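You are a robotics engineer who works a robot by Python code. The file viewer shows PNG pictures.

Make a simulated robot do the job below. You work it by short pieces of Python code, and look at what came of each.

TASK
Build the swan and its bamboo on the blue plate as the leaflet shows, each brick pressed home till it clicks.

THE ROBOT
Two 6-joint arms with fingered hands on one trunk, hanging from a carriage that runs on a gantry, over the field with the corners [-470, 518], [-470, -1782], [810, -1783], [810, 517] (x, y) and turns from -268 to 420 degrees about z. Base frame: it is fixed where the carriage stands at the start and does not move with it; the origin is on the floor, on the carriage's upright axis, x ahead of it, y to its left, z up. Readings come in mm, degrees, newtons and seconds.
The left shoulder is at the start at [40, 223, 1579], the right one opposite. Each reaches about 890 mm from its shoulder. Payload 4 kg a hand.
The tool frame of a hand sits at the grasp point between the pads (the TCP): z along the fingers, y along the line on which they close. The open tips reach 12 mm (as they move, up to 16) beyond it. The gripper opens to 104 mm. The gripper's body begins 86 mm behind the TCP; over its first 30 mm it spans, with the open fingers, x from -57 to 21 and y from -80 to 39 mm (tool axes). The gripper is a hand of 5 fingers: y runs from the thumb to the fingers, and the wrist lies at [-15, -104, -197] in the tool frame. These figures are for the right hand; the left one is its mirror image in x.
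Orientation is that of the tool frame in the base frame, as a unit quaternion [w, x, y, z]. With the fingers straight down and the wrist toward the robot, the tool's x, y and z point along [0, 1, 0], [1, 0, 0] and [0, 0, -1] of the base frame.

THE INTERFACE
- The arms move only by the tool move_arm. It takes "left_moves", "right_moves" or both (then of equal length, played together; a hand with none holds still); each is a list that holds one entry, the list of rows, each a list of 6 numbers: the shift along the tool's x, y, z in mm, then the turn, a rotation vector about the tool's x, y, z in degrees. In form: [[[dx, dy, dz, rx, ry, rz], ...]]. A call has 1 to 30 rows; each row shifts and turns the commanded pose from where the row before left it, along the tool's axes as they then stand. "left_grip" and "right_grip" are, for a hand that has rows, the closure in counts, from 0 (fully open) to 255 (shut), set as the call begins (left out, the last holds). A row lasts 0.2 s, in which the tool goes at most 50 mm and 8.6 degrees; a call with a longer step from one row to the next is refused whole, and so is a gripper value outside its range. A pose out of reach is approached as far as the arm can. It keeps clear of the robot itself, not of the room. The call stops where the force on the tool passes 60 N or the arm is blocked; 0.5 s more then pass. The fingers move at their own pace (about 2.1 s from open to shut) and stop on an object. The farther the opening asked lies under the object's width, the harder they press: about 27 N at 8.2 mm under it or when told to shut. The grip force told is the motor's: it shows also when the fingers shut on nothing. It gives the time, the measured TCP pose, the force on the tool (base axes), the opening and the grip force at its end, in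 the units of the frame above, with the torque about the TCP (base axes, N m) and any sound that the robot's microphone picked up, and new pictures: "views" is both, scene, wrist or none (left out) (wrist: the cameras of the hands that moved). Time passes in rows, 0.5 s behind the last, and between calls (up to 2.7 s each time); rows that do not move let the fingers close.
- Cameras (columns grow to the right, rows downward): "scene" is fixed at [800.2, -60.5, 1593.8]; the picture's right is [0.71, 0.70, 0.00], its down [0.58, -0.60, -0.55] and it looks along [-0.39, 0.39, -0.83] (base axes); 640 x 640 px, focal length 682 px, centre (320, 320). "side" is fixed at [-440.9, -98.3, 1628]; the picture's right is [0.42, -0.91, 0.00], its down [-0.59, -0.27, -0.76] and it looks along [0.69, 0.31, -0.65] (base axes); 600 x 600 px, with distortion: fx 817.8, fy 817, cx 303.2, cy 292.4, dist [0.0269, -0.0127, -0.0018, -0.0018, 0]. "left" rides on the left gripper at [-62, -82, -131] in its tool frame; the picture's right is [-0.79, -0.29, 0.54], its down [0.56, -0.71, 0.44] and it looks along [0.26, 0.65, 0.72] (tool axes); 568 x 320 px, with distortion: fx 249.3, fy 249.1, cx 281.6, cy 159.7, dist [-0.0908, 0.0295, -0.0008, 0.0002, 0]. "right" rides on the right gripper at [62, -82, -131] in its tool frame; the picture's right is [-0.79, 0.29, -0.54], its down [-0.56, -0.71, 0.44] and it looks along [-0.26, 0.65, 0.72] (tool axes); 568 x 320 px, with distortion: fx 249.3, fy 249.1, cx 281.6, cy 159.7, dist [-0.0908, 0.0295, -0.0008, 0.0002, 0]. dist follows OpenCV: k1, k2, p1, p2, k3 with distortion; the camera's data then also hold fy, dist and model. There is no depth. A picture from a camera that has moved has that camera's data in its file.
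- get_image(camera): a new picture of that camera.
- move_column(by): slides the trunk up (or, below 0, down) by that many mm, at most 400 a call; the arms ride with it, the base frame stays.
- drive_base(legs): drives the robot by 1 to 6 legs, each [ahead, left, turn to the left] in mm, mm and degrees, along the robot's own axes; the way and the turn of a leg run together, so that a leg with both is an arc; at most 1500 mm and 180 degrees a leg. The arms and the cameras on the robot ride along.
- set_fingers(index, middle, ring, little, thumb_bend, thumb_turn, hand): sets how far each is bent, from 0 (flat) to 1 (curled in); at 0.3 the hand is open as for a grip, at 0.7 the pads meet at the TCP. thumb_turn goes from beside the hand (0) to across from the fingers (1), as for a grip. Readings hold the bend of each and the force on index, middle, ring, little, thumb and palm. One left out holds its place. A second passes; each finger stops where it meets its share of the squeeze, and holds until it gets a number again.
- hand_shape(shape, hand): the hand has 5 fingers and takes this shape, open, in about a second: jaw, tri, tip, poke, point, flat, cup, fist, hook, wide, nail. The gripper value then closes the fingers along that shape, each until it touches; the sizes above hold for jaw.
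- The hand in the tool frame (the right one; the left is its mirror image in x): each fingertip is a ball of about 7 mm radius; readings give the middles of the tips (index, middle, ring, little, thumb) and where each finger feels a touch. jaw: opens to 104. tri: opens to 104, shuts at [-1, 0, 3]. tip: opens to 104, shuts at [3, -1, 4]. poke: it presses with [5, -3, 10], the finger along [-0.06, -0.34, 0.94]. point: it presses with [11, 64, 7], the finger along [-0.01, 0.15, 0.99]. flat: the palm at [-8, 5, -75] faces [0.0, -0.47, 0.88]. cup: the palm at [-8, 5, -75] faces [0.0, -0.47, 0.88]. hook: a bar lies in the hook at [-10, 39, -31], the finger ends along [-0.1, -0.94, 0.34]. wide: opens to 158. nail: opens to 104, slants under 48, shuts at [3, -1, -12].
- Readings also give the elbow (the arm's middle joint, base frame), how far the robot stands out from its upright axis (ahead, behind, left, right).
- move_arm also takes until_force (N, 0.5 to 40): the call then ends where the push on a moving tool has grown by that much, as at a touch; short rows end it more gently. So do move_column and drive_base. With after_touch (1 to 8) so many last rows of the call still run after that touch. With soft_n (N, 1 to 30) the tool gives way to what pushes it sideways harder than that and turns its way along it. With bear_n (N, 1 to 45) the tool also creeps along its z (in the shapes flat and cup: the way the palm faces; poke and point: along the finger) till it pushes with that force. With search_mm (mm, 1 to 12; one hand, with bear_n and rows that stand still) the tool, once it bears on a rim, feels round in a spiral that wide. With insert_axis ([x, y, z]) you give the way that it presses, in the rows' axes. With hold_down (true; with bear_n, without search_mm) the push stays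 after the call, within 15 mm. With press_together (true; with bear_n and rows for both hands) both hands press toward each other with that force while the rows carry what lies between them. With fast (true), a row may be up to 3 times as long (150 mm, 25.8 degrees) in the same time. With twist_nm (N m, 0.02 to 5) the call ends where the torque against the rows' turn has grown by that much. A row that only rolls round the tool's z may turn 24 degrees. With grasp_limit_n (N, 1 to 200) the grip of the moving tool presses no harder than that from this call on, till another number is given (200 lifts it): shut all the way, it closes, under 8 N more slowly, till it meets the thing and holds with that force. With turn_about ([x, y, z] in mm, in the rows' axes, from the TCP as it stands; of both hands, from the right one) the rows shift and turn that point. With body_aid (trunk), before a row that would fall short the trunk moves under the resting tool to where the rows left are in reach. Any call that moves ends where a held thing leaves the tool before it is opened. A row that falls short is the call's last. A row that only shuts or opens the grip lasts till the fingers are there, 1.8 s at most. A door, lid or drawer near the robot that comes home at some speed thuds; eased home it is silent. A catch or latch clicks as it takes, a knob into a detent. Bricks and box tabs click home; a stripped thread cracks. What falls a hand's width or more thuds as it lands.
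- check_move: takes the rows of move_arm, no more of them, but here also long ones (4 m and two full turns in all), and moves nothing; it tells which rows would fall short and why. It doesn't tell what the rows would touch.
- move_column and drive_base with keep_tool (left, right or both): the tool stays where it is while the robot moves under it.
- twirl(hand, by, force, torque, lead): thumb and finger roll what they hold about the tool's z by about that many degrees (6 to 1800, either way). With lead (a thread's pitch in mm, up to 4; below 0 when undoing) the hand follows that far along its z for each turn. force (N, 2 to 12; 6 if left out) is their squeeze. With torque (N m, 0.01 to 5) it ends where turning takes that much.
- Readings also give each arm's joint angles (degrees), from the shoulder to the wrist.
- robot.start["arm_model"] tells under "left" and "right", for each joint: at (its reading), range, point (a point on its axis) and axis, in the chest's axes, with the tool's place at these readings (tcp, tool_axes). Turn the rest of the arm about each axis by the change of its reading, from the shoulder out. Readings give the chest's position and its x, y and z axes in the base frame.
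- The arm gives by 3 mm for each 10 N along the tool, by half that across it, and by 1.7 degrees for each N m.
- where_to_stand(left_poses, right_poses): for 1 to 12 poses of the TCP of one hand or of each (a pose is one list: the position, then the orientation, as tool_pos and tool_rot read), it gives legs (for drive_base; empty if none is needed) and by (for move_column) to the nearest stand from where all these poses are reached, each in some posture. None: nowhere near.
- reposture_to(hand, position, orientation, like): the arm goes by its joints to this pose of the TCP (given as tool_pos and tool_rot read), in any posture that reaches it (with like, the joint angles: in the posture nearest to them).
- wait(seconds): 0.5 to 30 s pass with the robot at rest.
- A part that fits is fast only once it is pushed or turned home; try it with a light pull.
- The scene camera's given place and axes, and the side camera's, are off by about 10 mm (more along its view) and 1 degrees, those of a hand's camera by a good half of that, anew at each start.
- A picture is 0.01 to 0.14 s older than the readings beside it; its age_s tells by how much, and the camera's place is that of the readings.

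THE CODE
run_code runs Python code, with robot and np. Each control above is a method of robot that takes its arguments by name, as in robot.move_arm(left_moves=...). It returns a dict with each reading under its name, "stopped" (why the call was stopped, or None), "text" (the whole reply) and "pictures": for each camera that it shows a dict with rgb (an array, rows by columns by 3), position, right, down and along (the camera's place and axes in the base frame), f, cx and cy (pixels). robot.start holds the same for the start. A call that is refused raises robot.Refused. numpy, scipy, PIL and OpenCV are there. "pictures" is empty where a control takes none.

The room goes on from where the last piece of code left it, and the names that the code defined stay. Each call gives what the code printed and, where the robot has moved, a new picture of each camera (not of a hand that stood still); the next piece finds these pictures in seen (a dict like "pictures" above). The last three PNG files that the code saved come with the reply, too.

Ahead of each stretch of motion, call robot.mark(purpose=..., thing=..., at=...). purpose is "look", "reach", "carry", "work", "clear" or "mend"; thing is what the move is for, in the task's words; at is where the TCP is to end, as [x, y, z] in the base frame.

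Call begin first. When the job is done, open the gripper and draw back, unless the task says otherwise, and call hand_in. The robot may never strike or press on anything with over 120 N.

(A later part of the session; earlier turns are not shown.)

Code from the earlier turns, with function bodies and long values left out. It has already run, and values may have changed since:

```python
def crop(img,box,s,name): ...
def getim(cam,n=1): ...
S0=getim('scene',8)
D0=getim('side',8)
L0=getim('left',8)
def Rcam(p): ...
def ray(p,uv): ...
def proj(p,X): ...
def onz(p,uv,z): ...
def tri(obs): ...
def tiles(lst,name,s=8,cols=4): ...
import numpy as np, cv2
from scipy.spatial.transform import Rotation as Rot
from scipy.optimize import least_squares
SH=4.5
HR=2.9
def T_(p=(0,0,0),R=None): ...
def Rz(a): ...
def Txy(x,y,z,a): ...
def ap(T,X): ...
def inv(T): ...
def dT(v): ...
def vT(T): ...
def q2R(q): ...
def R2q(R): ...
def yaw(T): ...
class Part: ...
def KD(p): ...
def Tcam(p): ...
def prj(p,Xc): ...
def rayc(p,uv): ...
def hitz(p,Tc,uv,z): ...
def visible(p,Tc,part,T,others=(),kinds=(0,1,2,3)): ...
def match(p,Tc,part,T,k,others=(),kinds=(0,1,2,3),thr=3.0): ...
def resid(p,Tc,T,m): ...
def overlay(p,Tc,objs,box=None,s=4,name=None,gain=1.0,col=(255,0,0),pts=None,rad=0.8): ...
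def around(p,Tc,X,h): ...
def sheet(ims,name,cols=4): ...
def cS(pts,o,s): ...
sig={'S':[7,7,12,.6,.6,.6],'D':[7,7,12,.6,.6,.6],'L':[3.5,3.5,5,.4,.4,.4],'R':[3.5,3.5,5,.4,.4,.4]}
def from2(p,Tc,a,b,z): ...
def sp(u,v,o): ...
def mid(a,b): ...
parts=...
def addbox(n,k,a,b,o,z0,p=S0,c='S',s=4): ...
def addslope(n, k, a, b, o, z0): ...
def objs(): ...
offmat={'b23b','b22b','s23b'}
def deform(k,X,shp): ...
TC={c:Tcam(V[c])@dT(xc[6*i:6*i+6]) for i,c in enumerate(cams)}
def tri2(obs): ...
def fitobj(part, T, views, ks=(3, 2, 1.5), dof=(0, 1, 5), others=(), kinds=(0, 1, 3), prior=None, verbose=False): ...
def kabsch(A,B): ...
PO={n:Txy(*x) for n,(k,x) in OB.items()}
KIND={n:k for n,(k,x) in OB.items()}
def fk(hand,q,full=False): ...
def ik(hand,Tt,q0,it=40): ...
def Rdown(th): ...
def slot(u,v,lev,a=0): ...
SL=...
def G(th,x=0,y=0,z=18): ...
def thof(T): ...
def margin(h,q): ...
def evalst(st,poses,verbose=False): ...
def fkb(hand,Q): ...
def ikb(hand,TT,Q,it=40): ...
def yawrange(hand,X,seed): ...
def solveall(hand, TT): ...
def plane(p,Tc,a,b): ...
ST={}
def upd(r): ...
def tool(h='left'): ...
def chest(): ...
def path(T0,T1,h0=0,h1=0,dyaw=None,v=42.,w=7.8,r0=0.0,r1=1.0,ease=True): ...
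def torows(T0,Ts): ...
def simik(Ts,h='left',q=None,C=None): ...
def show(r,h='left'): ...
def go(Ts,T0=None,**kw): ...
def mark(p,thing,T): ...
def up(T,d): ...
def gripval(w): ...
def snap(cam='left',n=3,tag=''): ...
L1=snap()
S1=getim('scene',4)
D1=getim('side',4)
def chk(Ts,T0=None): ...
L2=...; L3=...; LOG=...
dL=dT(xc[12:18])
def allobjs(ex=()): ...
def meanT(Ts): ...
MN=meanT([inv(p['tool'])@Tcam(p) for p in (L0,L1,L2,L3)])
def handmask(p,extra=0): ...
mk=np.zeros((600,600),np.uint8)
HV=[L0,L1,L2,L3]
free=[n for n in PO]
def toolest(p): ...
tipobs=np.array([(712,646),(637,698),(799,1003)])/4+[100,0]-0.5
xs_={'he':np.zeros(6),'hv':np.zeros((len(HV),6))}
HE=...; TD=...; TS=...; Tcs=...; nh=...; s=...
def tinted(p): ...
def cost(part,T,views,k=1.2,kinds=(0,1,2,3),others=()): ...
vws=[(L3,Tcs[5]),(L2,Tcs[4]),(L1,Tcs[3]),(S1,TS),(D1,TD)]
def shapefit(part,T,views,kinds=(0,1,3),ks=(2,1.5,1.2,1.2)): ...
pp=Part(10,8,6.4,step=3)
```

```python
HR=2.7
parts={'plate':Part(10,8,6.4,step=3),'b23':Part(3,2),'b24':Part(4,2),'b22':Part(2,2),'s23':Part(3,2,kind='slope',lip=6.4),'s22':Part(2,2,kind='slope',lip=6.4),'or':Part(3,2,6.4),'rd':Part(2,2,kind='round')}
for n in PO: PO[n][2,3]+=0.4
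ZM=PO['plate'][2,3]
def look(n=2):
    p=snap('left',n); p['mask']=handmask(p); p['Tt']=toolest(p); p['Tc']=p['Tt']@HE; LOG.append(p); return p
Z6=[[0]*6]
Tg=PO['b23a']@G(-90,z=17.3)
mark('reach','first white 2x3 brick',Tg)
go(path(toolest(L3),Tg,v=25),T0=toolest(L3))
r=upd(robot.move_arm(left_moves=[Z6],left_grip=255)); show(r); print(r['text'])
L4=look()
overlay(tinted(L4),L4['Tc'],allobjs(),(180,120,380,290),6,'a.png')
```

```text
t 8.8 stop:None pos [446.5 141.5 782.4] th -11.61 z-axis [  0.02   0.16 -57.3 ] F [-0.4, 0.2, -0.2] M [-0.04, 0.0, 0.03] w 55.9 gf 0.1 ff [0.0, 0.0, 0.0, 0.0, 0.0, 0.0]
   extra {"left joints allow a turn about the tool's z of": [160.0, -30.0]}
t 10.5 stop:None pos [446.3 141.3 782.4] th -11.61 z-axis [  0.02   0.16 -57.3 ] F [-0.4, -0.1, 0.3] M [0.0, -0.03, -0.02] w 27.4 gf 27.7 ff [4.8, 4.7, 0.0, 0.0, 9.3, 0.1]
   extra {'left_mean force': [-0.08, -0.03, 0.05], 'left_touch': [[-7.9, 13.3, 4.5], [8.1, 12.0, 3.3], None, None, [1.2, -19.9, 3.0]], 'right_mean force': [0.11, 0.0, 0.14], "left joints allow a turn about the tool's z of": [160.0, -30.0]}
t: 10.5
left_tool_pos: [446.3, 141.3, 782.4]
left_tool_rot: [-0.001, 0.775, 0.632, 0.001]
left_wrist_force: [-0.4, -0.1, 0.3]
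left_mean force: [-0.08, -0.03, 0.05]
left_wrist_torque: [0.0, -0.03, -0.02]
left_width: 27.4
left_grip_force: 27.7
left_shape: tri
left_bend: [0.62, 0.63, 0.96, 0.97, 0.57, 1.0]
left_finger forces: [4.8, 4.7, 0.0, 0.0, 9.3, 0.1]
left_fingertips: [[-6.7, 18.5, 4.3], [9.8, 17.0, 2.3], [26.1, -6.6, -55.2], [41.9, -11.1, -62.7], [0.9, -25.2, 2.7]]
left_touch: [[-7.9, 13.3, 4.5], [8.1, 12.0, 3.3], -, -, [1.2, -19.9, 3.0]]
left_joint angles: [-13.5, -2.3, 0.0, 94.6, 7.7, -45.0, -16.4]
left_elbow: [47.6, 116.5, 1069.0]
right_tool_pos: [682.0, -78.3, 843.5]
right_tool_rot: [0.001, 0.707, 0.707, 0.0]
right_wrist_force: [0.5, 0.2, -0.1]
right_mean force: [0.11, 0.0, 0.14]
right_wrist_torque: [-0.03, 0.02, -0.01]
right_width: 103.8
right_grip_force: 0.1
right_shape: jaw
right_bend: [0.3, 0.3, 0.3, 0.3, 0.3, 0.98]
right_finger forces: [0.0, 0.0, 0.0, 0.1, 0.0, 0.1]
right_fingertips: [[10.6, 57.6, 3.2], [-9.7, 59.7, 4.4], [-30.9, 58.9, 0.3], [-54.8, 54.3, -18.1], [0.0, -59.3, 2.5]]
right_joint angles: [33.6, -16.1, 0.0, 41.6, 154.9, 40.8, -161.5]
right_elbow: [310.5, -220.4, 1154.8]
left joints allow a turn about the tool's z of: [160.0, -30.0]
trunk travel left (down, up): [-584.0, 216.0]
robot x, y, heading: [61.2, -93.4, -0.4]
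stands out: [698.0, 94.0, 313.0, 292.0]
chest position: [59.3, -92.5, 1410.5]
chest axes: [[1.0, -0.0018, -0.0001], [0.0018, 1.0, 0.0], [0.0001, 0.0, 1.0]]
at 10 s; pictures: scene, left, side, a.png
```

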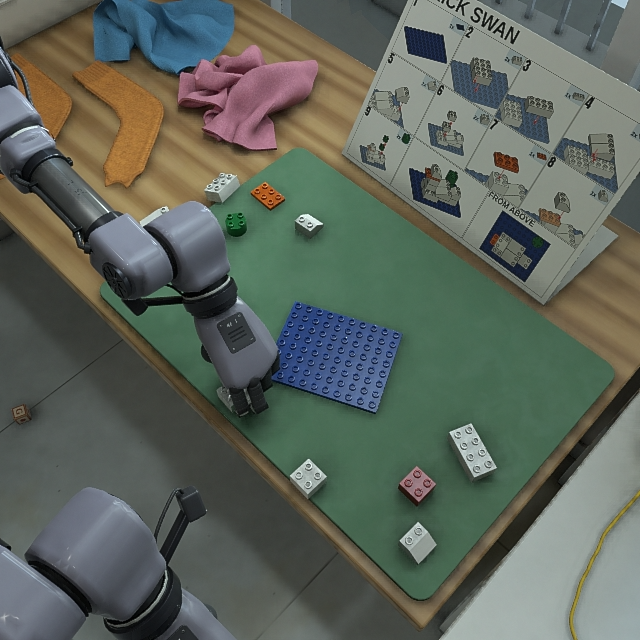

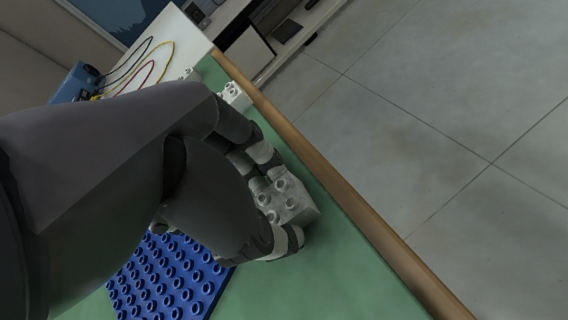

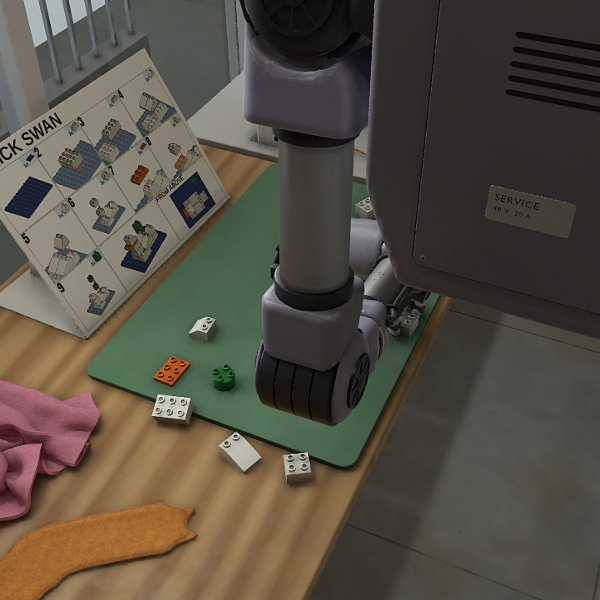

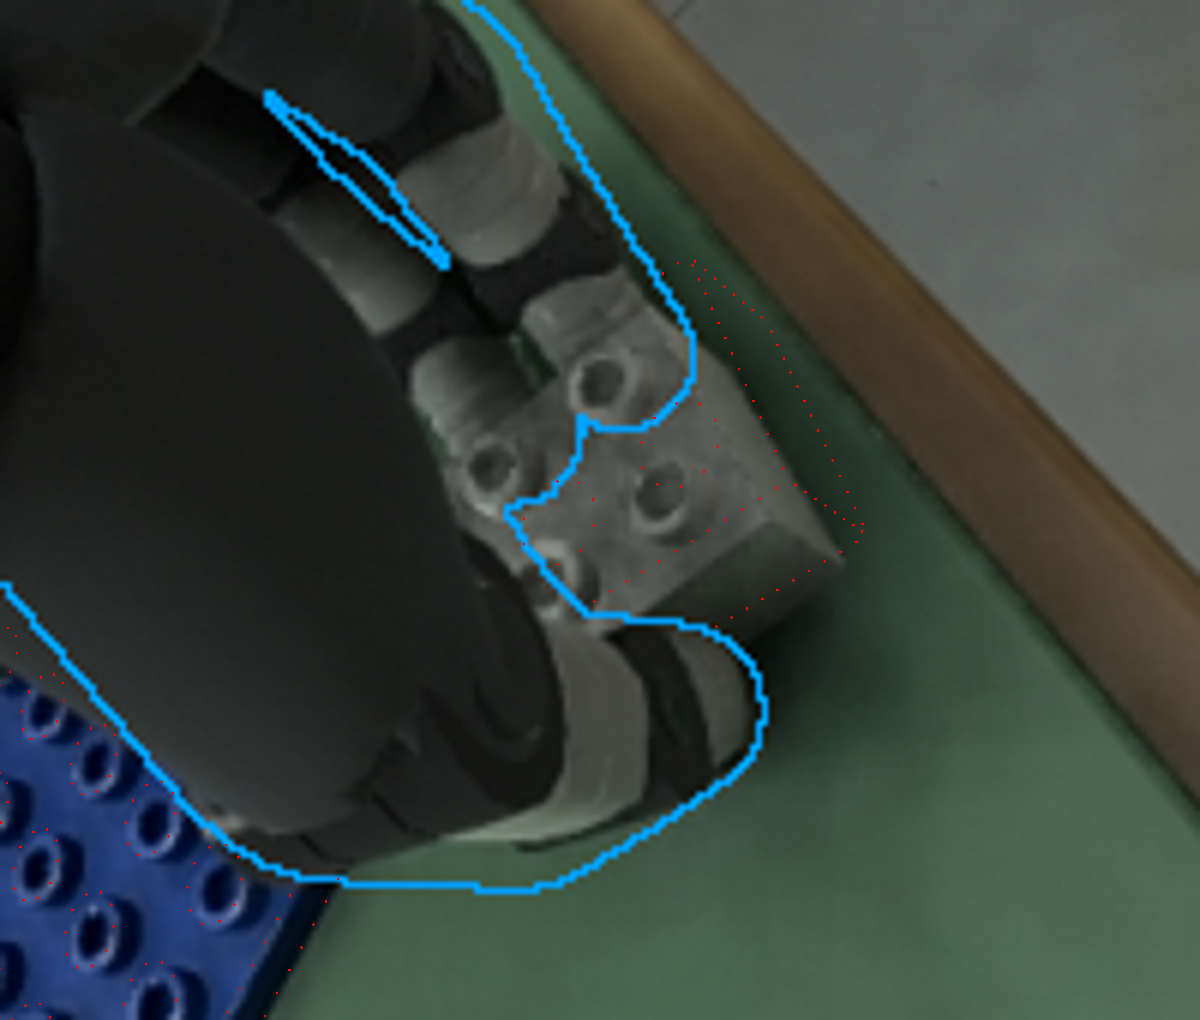

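```python
def thumbmask(p,extra=0):
    m=np.zeros((320,568),np.uint8)
    th=prj(p,ap(inv(HE),p['tips'][[4]]))[0]
    cv2.fillPoly(m,[np.array([(0,105),(100,95),(185,76),(212,84),(222,110),(215,140),(190,160),(175,235),(150,240),(130,265),(90,300),(60,320),(0,320)])],1)
    b=np.array([299,251.]); d=th-b
    pts=[(188,178),np.array([213,199])+0.35*d,np.array([240,243])+0.7*d,np.array([272,257])+0.9*d,th+[0,2]]; rs=[36,39,35,21,13]
    for (a,ra),(b,rb) in zip(zip(pts,rs),zip(pts[1:],rs[1:])):
        for t in np.linspace(0,1,25):
            c=np.array(a)*(1-t)+np.array(b)*t; cv2.circle(m,(int(c[0]*16),int(c[1]*16)),int((ra*(1-t)+rb*t+extra)*16),1,-1,shift=4)
    return m
def withmask(p,m):
    q=dict(p); q['mask']=m; return q
def fitcam(p,objs,occl=(),ks=(3,2,1.5,1.2),prior=(1.5,1.5,1.5,.1,.1,.1),Tt=None,verbose=True):
    # true tool pose from the picture, given the world objects
    Tt=p['Tt'] if Tt is None else Tt; x=np.zeros(6)
    def mk(x): return T_(Tt[:3,3]+x[:3],Rot.from_rotvec(np.radians(x[3:])).as_matrix()@Tt[:3,:3])
    for k in ks:
        Tc=mk(x)@HE; Ms=[]
        for i,(o,T) in enumerate(objs):
            m=match(p,Tc,o,T,k,[a for j,a in enumerate(objs) if j!=i and np.linalg.norm(a[1][:3,3]-T[:3,3])<140]+list(occl),(0,2,3) if o is parts['plate'] else (0,1,3))
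            if m is not None and len(m['X']): Ms.append((T,m))
        def f(x):
            Tc=mk(x)@HE; return np.concatenate([resid(p,Tc,T,m) for T,m in Ms]+[x/np.array(prior)])
        s=least_squares(f,x,loss='soft_l1',f_scale=0.4); x=s.x
    if verbose: print('  cam d',x,'sd',np.sqrt(np.diag(np.linalg.inv(s.jac.T@s.jac)))*0.6,'rms %.2f n %d'%(np.std(s.fun),len(s.fun)))
    return mk(x)
for p in (L3,L4):
    p['Tt']=toolest(p); p['Tv']=fitcam(p,allobjs(ex=('b23a',) if p is L4 else ()))
    print(p['tool'][:3,3],(Tcam(p)@inv(MN))[:3,3],p['Tv'][:3,3])
print('fk',(chest()@fk('left',ST['left_joint angles']))[:3,3])
print(torows(toolest(L3),path(toolest(L3),Tg,v=25)))
q4=withmask(L4,thumbmask(L4))
H0=inv(L4['Tv'])@T_((L4['Tv']@[0.5,-3.7,0,1])[:3]*[1,1,0]+[0,0,ZM],Rz(5)@PO['b23a'][:3,:3])
print(vT(H0))
Hh=fitobj(parts['b23'],H0,[(q4,HE)],ks=(5,3,2,1.5,1.2),dof=(0,1,2,3,4,5),prior=(5,2,1,1,1,3),verbose=True); print(vT(Hh),Hh[:3,:3])
overlay(tinted(q4),HE,[(parts['b23'],Hh)],(230,150,340,250),10,'a.png',gain=1.5,rad=1.5)
```

```text
cam d [ 0.32  0.18 -1.14 -0.04  0.02  0.04] sd [0.13 0.09 0.22 0.06 0.06 0.03] rms 0.27 n 1043
[446.2 143.3 836. ] [446.83 143.57 834.69] [446.84 143.62 834.21]
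  cam d [ 1.42  0.78 -0.39 -0.12  0.1  -0.04] sd [0.13 0.2  0.25 0.07 0.07 0.05] rms 0.26 n 831
[446.3 141.3 782.4] [447.78 141.3  783.77] [448.46 142.08 782.69]
fk [447.09 141.72 783.6 ]
[[-0.055, 0.592, 8.412, 0.008, 0.0, 0.043], [-0.109, 1.187, 16.823, 0.016, 0.0, 0.087], [-0.107, 1.191, 16.823, 0.016, 0.0, 0.087], [-0.053, 0.598, 8.411, 0.008, 0.0, 0.043]]
[  0.54  -3.69  15.11 179.79  -8.19  -0.25]
  d [ 1.86  1.65 -0.05  0.07  0.07  0.22] sd [0.35 0.47 0.55 0.48 0.57 0.67] rms 0.28 [(58, 115)]
[   2.4    -2.04   15.06 -179.79    7.84    0.36] [[ 1.   -0.09 -0.  ]
 [-0.09 -1.    0.  ]
 [-0.   -0.   -1.  ]]
at 10 s; pictures: a.png
```

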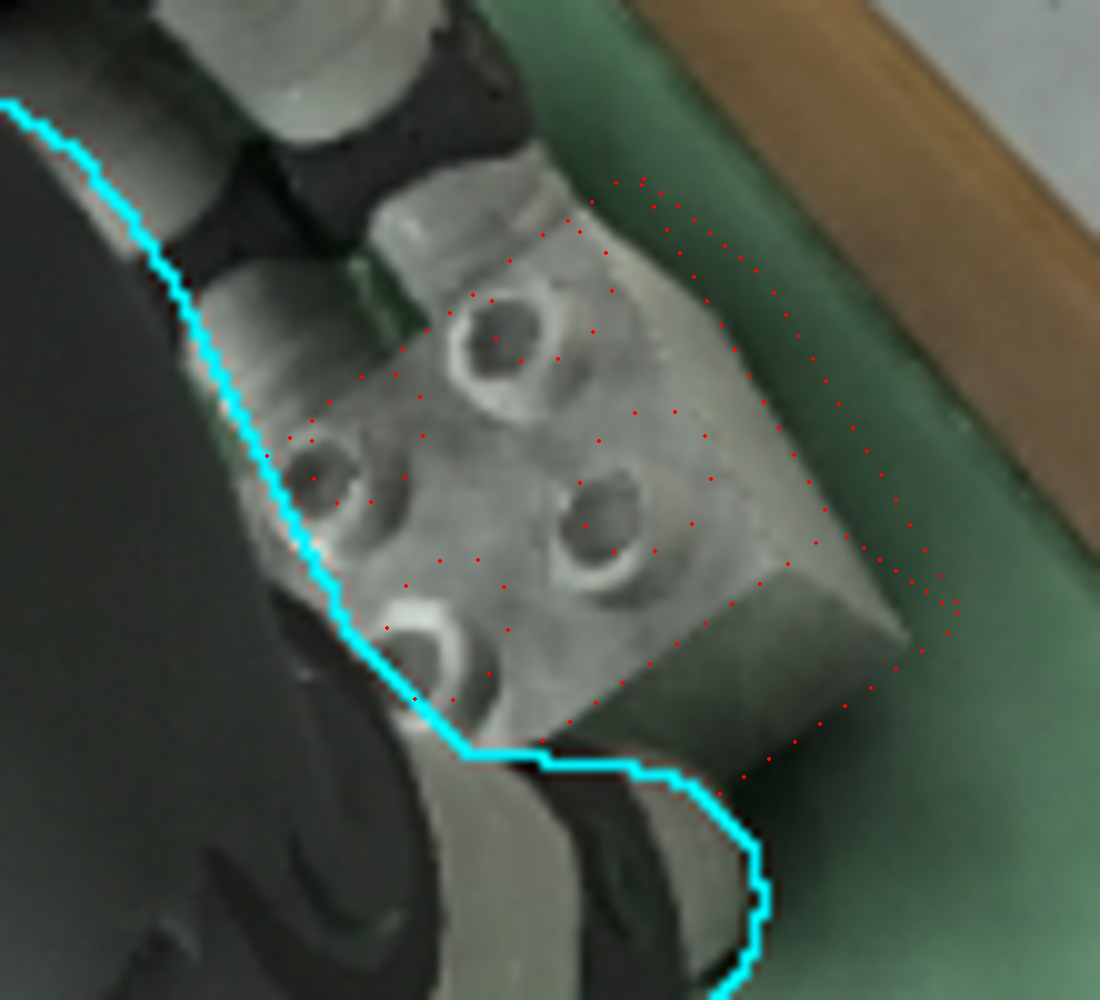

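```python
def pnp(p,Tc,X,uv,T0,prior=None):
    X=np.array(X,float)
    def mk(x): return T_(T0[:3,3]+x[:3],Rot.from_rotvec(np.radians(x[3:])).as_matrix()@T0[:3,:3])
    s=least_squares(lambda x: np.r_[(prj(p,ap(inv(Tc)@mk(x),X))-uv).ravel(),x/np.array(prior if prior is not None else [30]*6)],np.zeros(6)); print('  pnp',s.x,np.round(s.fun[:-6],1)); return mk(s.x)
def hdesc(H):
    # in-hand pose: tilt of the brick's down axis in tool axes, yaw
    d=-H[:3,2]; return 'pos %s tilt(x,y) %s yaw %.2f'%(H[:3,3],np.degrees(d[:2]),(yaw(H)+45)%90-45)
X=[(-16,-8,23.7),(0,-8,23.7),(-16,8,23.7),(0,8,23.7),(-23.9,15.9,19.2),(-23.9,15.9,0),(-23.9,-15.9,19.2),(-23.9,-15.9,0)]
uv=cS([(503,338),(322,478),(600,518),(408,660),(790,565),(908,638),(583,207),(712,305)],(230,150),10)
H1=pnp(L4,HE,X,uv,H0); print(hdesc(H1))
Hh=fitobj(parts['b23'],H1,[(q4,HE)],ks=(2,1.5,1.2),dof=range(6),prior=(5,5,5,5,5,5),verbose=True); print(hdesc(Hh))
W=L4['Tv']@Hh; print(ap(W,[(a,b,0) for a in(-24,24) for b in(-16,16)]))
S2=getim('scene',3)
sheet([overlay(tinted(q4),HE,[(parts['b23'],Hh)],(230,150,340,250),8,gain=1.5,rad=1.5),overlay(S2,TS,[(parts['b23'],W)],around(S2,TS,W[:3,3],40),10,rad=1.5)],'a.png')
```

```text
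pnp [ 7.12  3.79  2.67 -2.14  0.71 -0.55] [ 0.1 -0.3  0.3 -0.3  0.   0.1  0.1  0.4 -0.4 -0.2  0.2  0.3 -0.2  0.  -0.3 -0. ]
pos [ 7.66  0.1  17.78] tilt(x,y) [0.88 2.15] yaw -5.78
  d [-0.14 -1.03 -0.87  1.03  0.04 -0.06] sd [0.43 1.02 1.18 0.84 0.61 0.43] rms 0.20 [(101, 107)]
pos [ 7.52 -0.93 16.92] tilt(x,y) [0.92 1.13] yaw -5.83
[[462.54 124.09 765.81]
 [430.71 127.34 765.16]
 [467.39 171.85 766.36]
 [435.56 175.09 765.7 ]]
at 10 s; pictures: a.png
```

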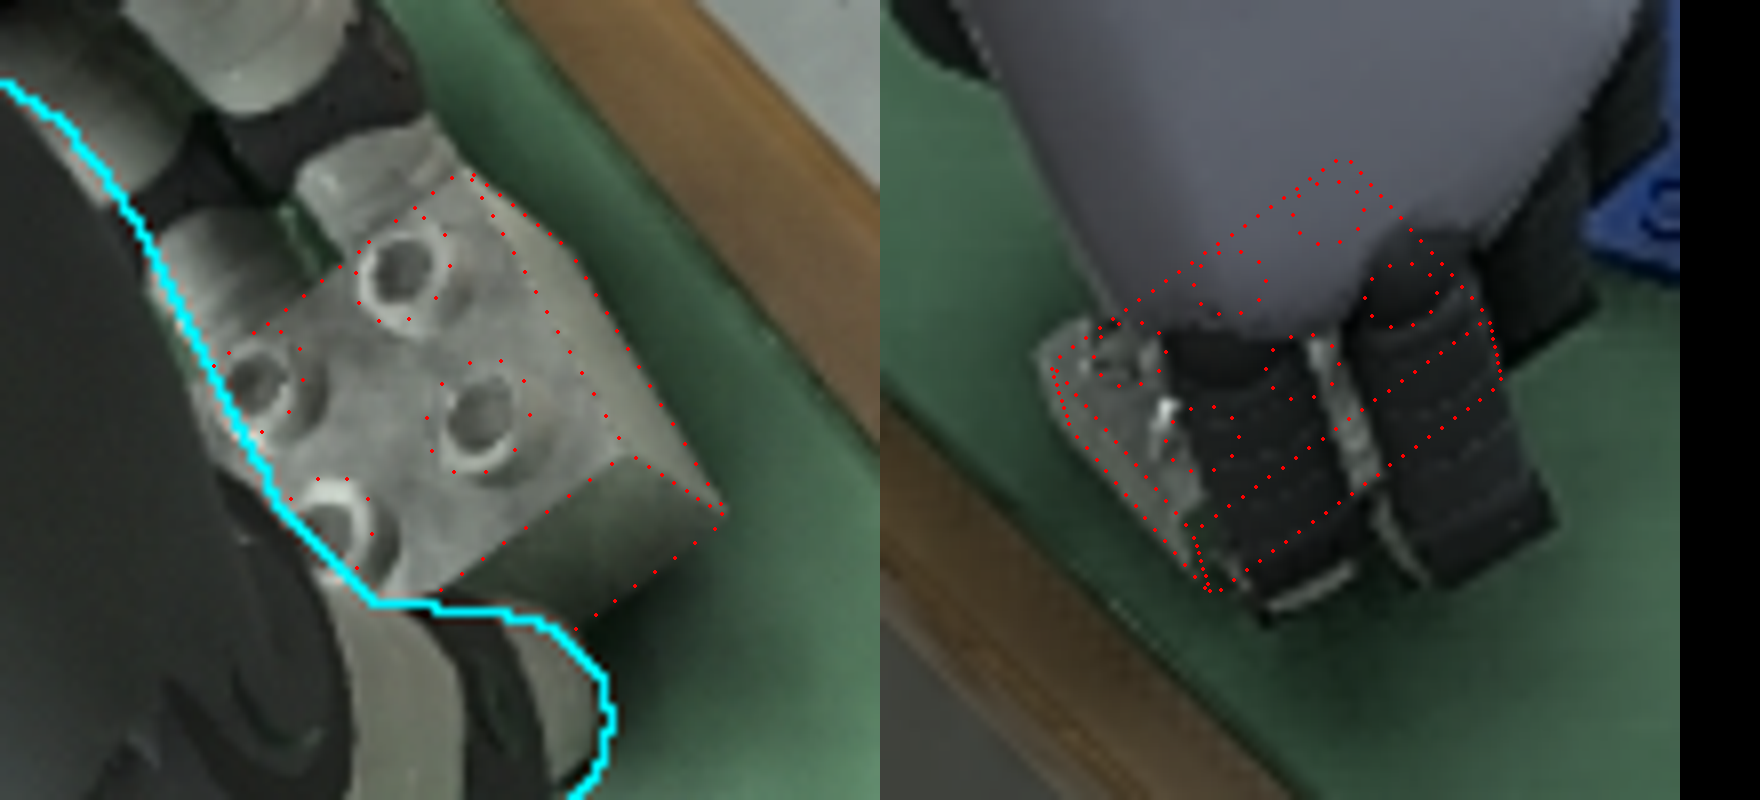

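```python
def flatH(x,y,z,a): return T_((x,y,z),np.diag([1,-1,-1.])@Rz(-a))
H=fitobj(parts['b23'],flatH(6.3,-2.3,15.0,-5.8),[(q4,HE)],ks=(2,1.5,1.2),dof=(0,1,5),verbose=True); print(hdesc(H))
def target(sl,H,dz=0): return up(PO['plate']@SL[sl]@inv(H),dz)
Tt=target('B',H,14)
mark('carry','first white 2x3 brick',target('B',H))
Ts=path(L4['Tv'],Tt,45,30)
if chk(Ts,L4['Tv']):
    go(Ts,L4['Tv']); print(ST['left_fingertips'],ST.get('left_touch'))
    L5=look()
    L5['Tv']=fitcam(L5,allobjs(ex=('b23a',)),occl=[(parts['b23'],L5['Tt']@H)],ks=(4,3,2,1.5,1.2),prior=(3,3,3,.1,.1,.1))
    print(Tt[:3,3],L5['Tt'][:3,3],L5['Tv'][:3,3])
    q=withmask(L5,thumbmask(L5))
    H5=fitobj(parts['b23'],H,[(q,HE)],ks=(3,2,1.5,1.2),dof=range(6),prior=(5,5,5,5,5,5),verbose=True); print(hdesc(H5))
    overlay(tinted(q),L5['Tv']@HE,allobjs(ex=('b23a',))+[(parts['b23'],L5['Tv']@H5)],(180,100,430,320),6,'a.png',gain=1.4,rad=1.2)
```

```text
d [ 0.27 -0.45 -0.18] sd [0.1  0.15 0.38] rms 0.24 [(99, 105)]
pos [ 6.57 -2.75 15.  ] tilt(x,y) [-0. -0.] yaw -5.98
  rows 9 every row is in reach
  ik: end [  5.  25.  77.  62. -76. -83.] err 0.0 step 10 margin 23 q6min 49
t 12.8 stop:None pos [467.3 262.5 804.6] th -71.24 z-axis [ -0.02   0.11 -57.3 ] F [1.3, -0.7, -0.6] M [-0.01, -0.02, 0.05] w 22.0 gf 27.1 ff [13.4, 12.7, 0.0, 0.1, 26.2, 0.0]
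   extra {'left_touch': [[-7.6, 14.1, 3.9], [10.8, 11.9, 2.7], None, None, [-0.3, -19.4, 2.6]], "left joints allow a turn about the tool's z of": [90.0, -240.0]}
[[-6.7, 18.5, 4.3], [9.8, 17.0, 2.3], [27.1, -4.6, -65.7], [43.3, -7.1, -71.0], [-0.6, -22.6, 3.5]] [[-7.6, 14.1, 3.9], [10.8, 11.9, 2.7], None, None, [-0.3, -19.4, 2.6]]
  cam d [ 0.47  3.04 -0.46  0.01  0.24  0.26] sd [0.06 0.07 0.09 0.06 0.04 0.03] rms 0.33 n 992
[467.93 262.84 802.98] [467.57 261.9  804.38] [468.05 264.95 803.93]
  d [ 0.42  1.53  0.54 -0.57  1.21  0.59] sd [0.34 0.72 0.9  0.69 0.5  0.36] rms 0.18 [(97, 98)]
pos [ 7.   -1.22 15.54] tilt(x,y) [1.21 0.58] yaw -5.40
at 13 s; pictures: scene, left, side, a.png
```

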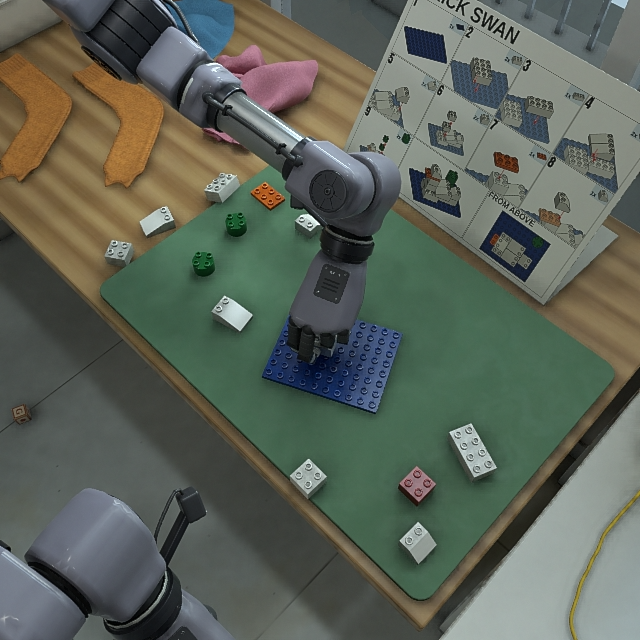

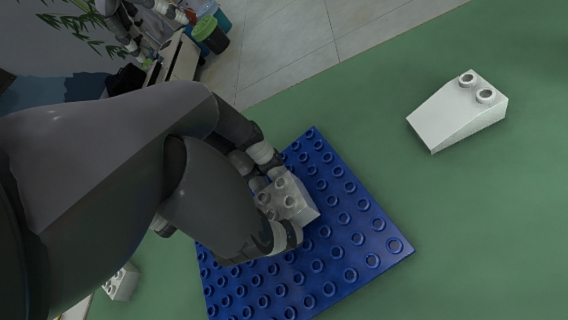

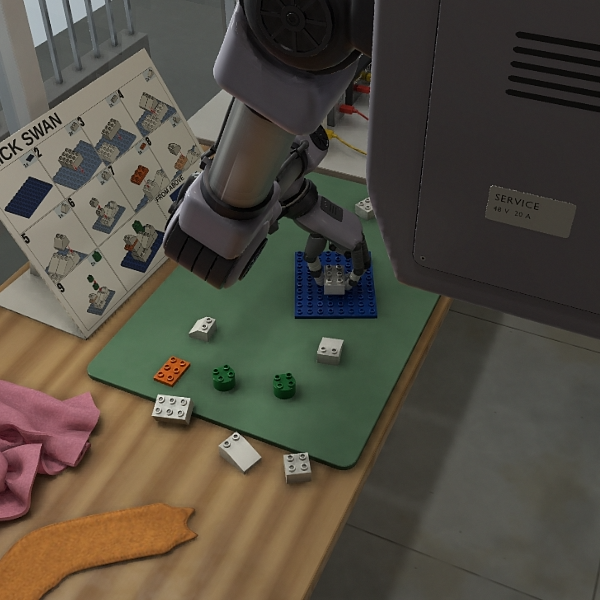

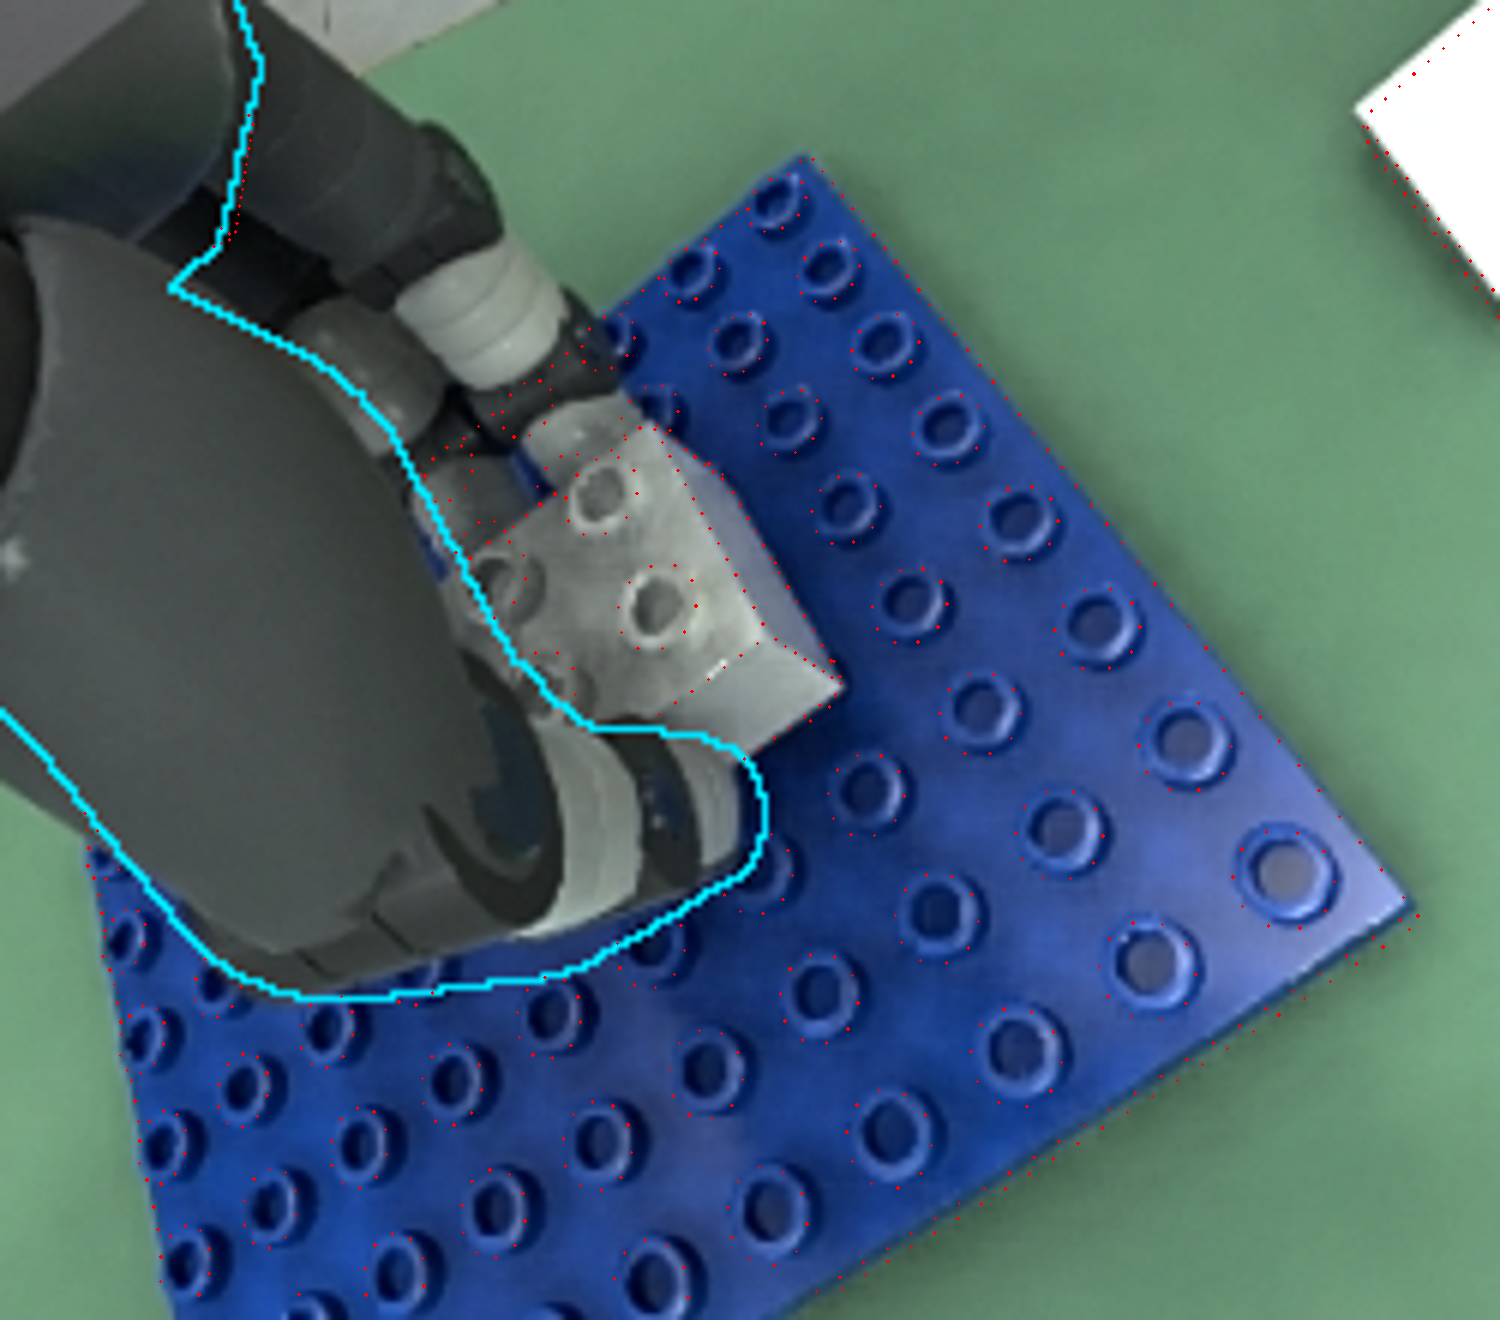

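```python
for p in (L0,L1,L2,L3): p['present']=list(PO); p['occl']=[]
for p in (L4,L5): p['present']=[n for n in PO if n!='b23a']; p['occl']=[(parts['b23'],H)]
S1['present']=D1['present']=list(PO)
def BA(HV,ks=(2.5,1.5,1.2),fixed=None):
    global HE,TS,TD
    from scipy.sparse import lil_matrix
    free=list(PO0)
    for p in HV: p.setdefault('dv',np.zeros(6))
    for k in ks:
        views=[(S1,TS),(D1,TD)]+[(p,toolest(p)@dT(p['dv'])@HE) for p in HV]
        M=[]
        for vi,(p,Tc) in enumerate(views):
            oc=[(o,Tc@inv(HE)@T) for o,T in p.get('occl',[])]
            for n in p['present']:
                m=match(p,Tc,parts[KIND[n]],PO0[n],k,oc,kinds=(0,1,3) if (n!='plate') else ((0,) if vi<2 else (0,3)))
                if m is not None and len(m['X'])>5: M.append((vi,n,m))
        nh=len(HV); o0=18+6*nh; TE=[toolest(p) for p in HV]
        def unpack(x):
            he=HE@dT(x[12:18]); Tcs=[TS@dT(x[:6]),TD@dT(x[6:12])]+[TE[i]@dT(x[18+6*i:24+6*i])@he for i in range(nh)]
            Pn={}
            for j,n in enumerate(free):
                v=x[o0+2+3*j:o0+5+3*j]; Pn[n]=T_(PO0[n][:3,3]+[v[0],v[1],x[o0+(n in offmat)]],Rz(v[2])@PO0[n][:3,:3])
            return he,Tcs,Pn
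        def f(x):
            he,Tcs,Pn=unpack(x)
            r=[vT(inv(Tcam(S0))@Tcs[0])/sig['S']*.3,vT(inv(Tcam(D0))@Tcs[1])/sig['D']*.3,vT(inv(MN)@he)/sig['L']*.3,(x[18:o0].reshape(-1,6)/[.5,.5,.5,.06,.06,.06]).ravel()*.3]
            r.append((prj(L3,ap(inv(he),L3['tips'][[0,1,4]]))-tipobs).ravel()*0.3)
            for vi,n,m in M: r.append(resid(views[vi][0],Tcs[vi],Pn[n],m)*0.25)
            return np.concatenate(r)
        x0=np.r_[np.zeros(18),np.concatenate([p['dv'] for p in HV]),np.zeros(2+3*len(free))]
        s=least_squares(f,x0,loss='soft_l1',f_scale=0.3,max_nfev=8)
        HE,Tcs,Pn=unpack(s.x); TS,TD=Tcs[:2]; PO0.update(Pn)
        for i,p in enumerate(HV): p['dv']=s.x[18+6*i:24+6*i]
        print(np.std(s.fun[o0+6:])*4,vT(inv(MN)@HE),PO0['plate'][:3,3],yaw(PO0['plate']))
    print(np.array([p['dv'] for p in HV])); print('tips',s.fun[o0:o0+6]/.3,'sd he',np.sqrt(np.diag(np.linalg.inv(s.jac.T@s.jac)))[12:18]*.3)
PO0=dict(PO)
L5['dv']=vT(inv(L5['Tt'])@L5['Tv'])
BA([L0,L1,L2,L3,L4,L5]); PO.update(PO0)
for p in (L0,L1,L2,L3,L4,L5): print((inv(toolest(p)@dT(p['dv']))@p['tool'])[:3,3],(inv(toolest(p)@dT(p['dv']))@Tcam(p)@inv(MN))[:3,3])
```

```text
0.43979087507778225 [-0.49  4.42 -5.51 -0.19  0.12 -0.17] [493.49 276.43 769.07] 24.76460130751993
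0.2875430117671901 [-0.48  4.26 -6.75 -0.12  0.15 -0.19] [492.87 275.49 770.53] 24.739549245799793
0.24281122081742273 [-0.61  4.4  -6.55 -0.09  0.18 -0.2 ] [493.   275.41 770.45] 24.745319807103808
[[ 0.32 -0.22 -0.22 -0.01  0.   -0.07]
 [ 0.15  0.1   0.53 -0.03 -0.    0.04]
 [-0.3   0.08 -0.06 -0.01 -0.02 -0.03]
 [-0.79 -0.18  0.28  0.01 -0.   -0.01]
 [ 0.06  0.93 -0.19  0.02  0.01  0.03]
 [-0.02 -0.44 -0.19  0.01  0.01  0.02]]
tips [ 0.1   0.38  0.4   0.48 -1.92 -0.33] sd he [0.54 0.56 1.12 0.08 0.07 0.09]
[-0.21  0.55  0.49] [-0.43 -0.11 -0.06]
[ 0.18 -0.54 -0.11] [-0.47  0.34 -0.95]
[0.06 0.31 0.02] [ 0.54 -0.48  0.09]
[ 0.6  -0.1  -0.93] [0.99 0.47 0.38]
[-0.21 -1.65  0.88] [ 0.09 -0.21 -0.49]
[-0.05 -0.22 -0.03] [0.08 1.09 0.4 ]
at 13 s; pictures: none, as the robot has not moved
```

```python
ZM=PO['plate'][2,3]
BUILT={}   # slot -> brick name
def world(ex=()):
    return [(parts[KIND[n]],PO[n]) for n in PO if n not in ex and n not in BUILT.values()]+[(parts[KIND[n]],PO['plate']@SL[s_]) for s_,n in BUILT.items()]
def errs(W,sl):
    E=inv(PO['plate']@SL[sl])@W
    return 'u %.2f v %.2f z %.2f yaw %.2f tilt(u,v) %.2f %.2f'%(*E[:3,3],(yaw(E)+45)%90-45,*np.degrees(E[:2,2]))
L5['Tv']=fitcam(L5,world(('b23a',)),occl=[(parts['b23'],L5['Tt']@H)],Tt=toolest(L5)@dT(L5['dv']),ks=(1.5,1.2))
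D2=getim('side',4); q=withmask(L5,thumbmask(L5))
W=L5['Tv']@T_((-1.2,-1.6,-2.3))@H5
W1=fitobj(parts['b23'],W,[(q,L5['Tv']@HE)],ks=(2,1.5,1.2),dof=range(6),prior=(5,5,5,5,5,5),verbose=True); print(errs(W1,'B'),hdesc(inv(L5['Tv'])@W1))
W2=fitobj(parts['b23'],W1,[(q,L5['Tv']@HE),(D2,TD)],ks=(2,1.5,1.2),dof=range(6),prior=(5,5,5,5,5,5),verbose=True); print(errs(W2,'B'),hdesc(inv(L5['Tv'])@W2))
sheet([overlay(q,L5['Tv']@HE,[(parts['b23'],W2)]+world(('b23a',)),(240,150,340,250),8,gain=1.4,rad=1.3),overlay(D2,TD,[(parts['b23'],W2)]+world(('b23a',)),around(D2,TD,W[:3,3],33),12,gain=1.5,rad=1.3)],'a.png')
```

```text
cam d [ 0.01 -0.02  0.05  0.04  0.01 -0.02] sd [0.05 0.06 0.07 0.07 0.03 0.02] rms 0.21 n 1031
  d [ 0.01 -0.24 -0.41 -0.16  0.19 -0.22] sd [0.52 0.58 0.89 0.65 0.53 0.36] rms 0.18 [(97, 99)]
u 1.24 v 0.81 z 14.12 yaw -0.92 tilt(u,v) -0.86 0.52 pos [ 5.73 -2.58 13.65] tilt(x,y) [0.98 0.67] yaw -5.18
  d [-0.43  0.6   0.78  0.48 -0.05  0.17] sd [0.19 0.21 0.24 0.56 0.46 0.3 ] rms 0.27 [(97, 98), (147, 154)]
u 1.10 v 1.53 z 14.90 yaw -0.76 tilt(u,v) -1.11 0.10 pos [ 5.51 -3.29 12.87] tilt(x,y) [1.18 0.23] yaw -5.34
at 13 s; pictures: a.png
```

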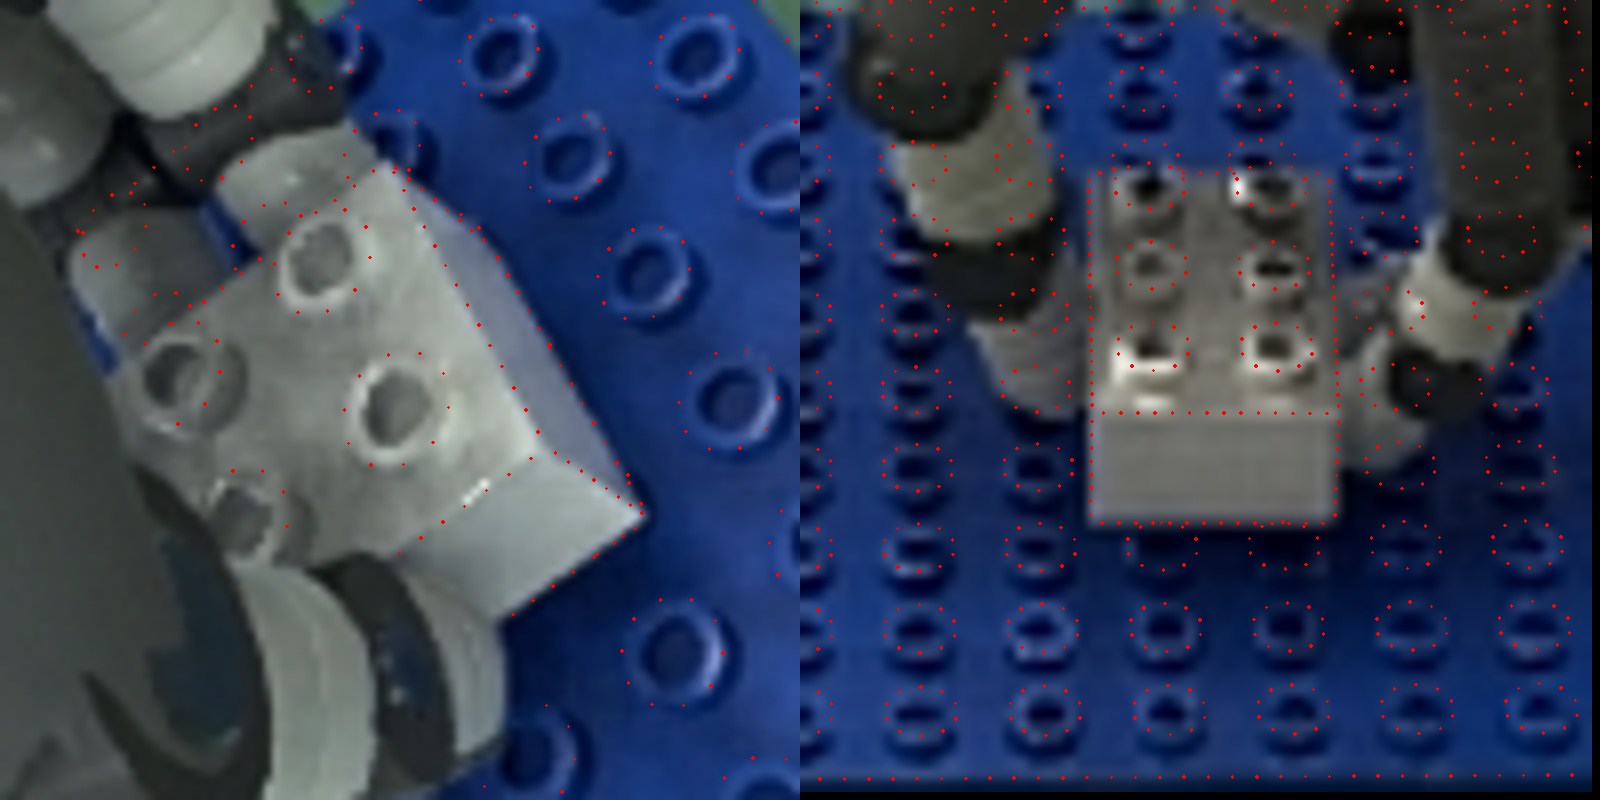

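```python
def shrink(H,f):
    # reduce the measured in-hand tilt, about the brick's middle
    d=-H[:3,2]; rv=np.cross(d,[0,0,1.]); R=Rot.from_rotvec(rv*(1-f)).as_matrix(); c=ap(H,[0,0,14.])
    return T_(c+R@(H[:3,3]-c),R@H[:3,:3])
H=shrink(inv(L5['Tv'])@W2,0.6)
mark('carry','first white 2x3 brick',target('B',H))
go(path(L5['Tv'],target('B',H,7.5),v=4,ease=False),L5['Tv'])
def measure(n,sl,H,fixed=('side',),ks=(2,1.5,1.2),pic=True,prior=(3,3,3,3,3,3),box=(235,145,345,255)):
    p=look(); pt=parts[KIND[n]]; wo=world((n,))
    p['Tv']=fitcam(p,wo,occl=[(pt,p['Tt']@H)],ks=(3,2,1.5,1.2))
    q=withmask(p,thumbmask(p)); vs=[(q,p['Tv']@HE)]
    for c in fixed: vs.append((getim(c,3),TD if c=='side' else TS))
    W=fitobj(pt,p['Tv']@H,vs,ks=ks,dof=range(6),prior=prior,others=[o for o in wo if np.linalg.norm(o[1][:3,3]-p['Tv'][:3,3])<120],verbose=True)
    Hn=inv(p['Tv'])@W; print(' ',errs(W,sl),'|',hdesc(Hn))
    if pic:
        ims=[overlay(q,vs[0][1],[(pt,W)]+wo,box,7,gain=1.3,rad=1.2)]+[overlay(a,b,[(pt,W)]+wo,around(a,b,W[:3,3],38),10,gain=1.4,rad=1.2) for a,b in vs[1:]]
        sheet(ims,'a.png')
    return p,Hn,W
p,Hn,W=measure('b23a','B',H)
```

```text
t 13.5 stop:None pos [468.9 258.9 797.2] th -70.42 z-axis [ -0.53  -0.32 -57.3 ] F [0.0, -0.4, -0.3] M [0.0, 0.0, 0.02] w 22.0 gf 26.7 ff [13.4, 12.7, 0.1, 0.0, 26.3, 0.1]
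   extra {'left_touch': [[-7.5, 13.9, 4.4], [9.9, 12.1, 3.2], None, None, [1.6, -19.5, 2.4]], "left joints allow a turn about the tool's z of": [90.0, -240.0]}
  cam d [-0.52  0.93  0.77  0.04  0.19 -0.06] sd [0.05 0.05 0.07 0.07 0.04 0.03] rms 0.22 n 994
  d [-0.19  0.32  0.36  0.18 -0.44  0.14] sd [0.19 0.21 0.26 0.54 0.48 0.29] rms 0.29 [(97, 98), (151, 153)]
  u 0.92 v -0.59 z 8.50 yaw 0.26 tilt(u,v) -0.55 0.11 | pos [ 5.32 -3.68 12.52] tilt(x,y) [1.18 0.11] yaw -5.48
at 13 s; pictures: scene, left, side, a.png
```

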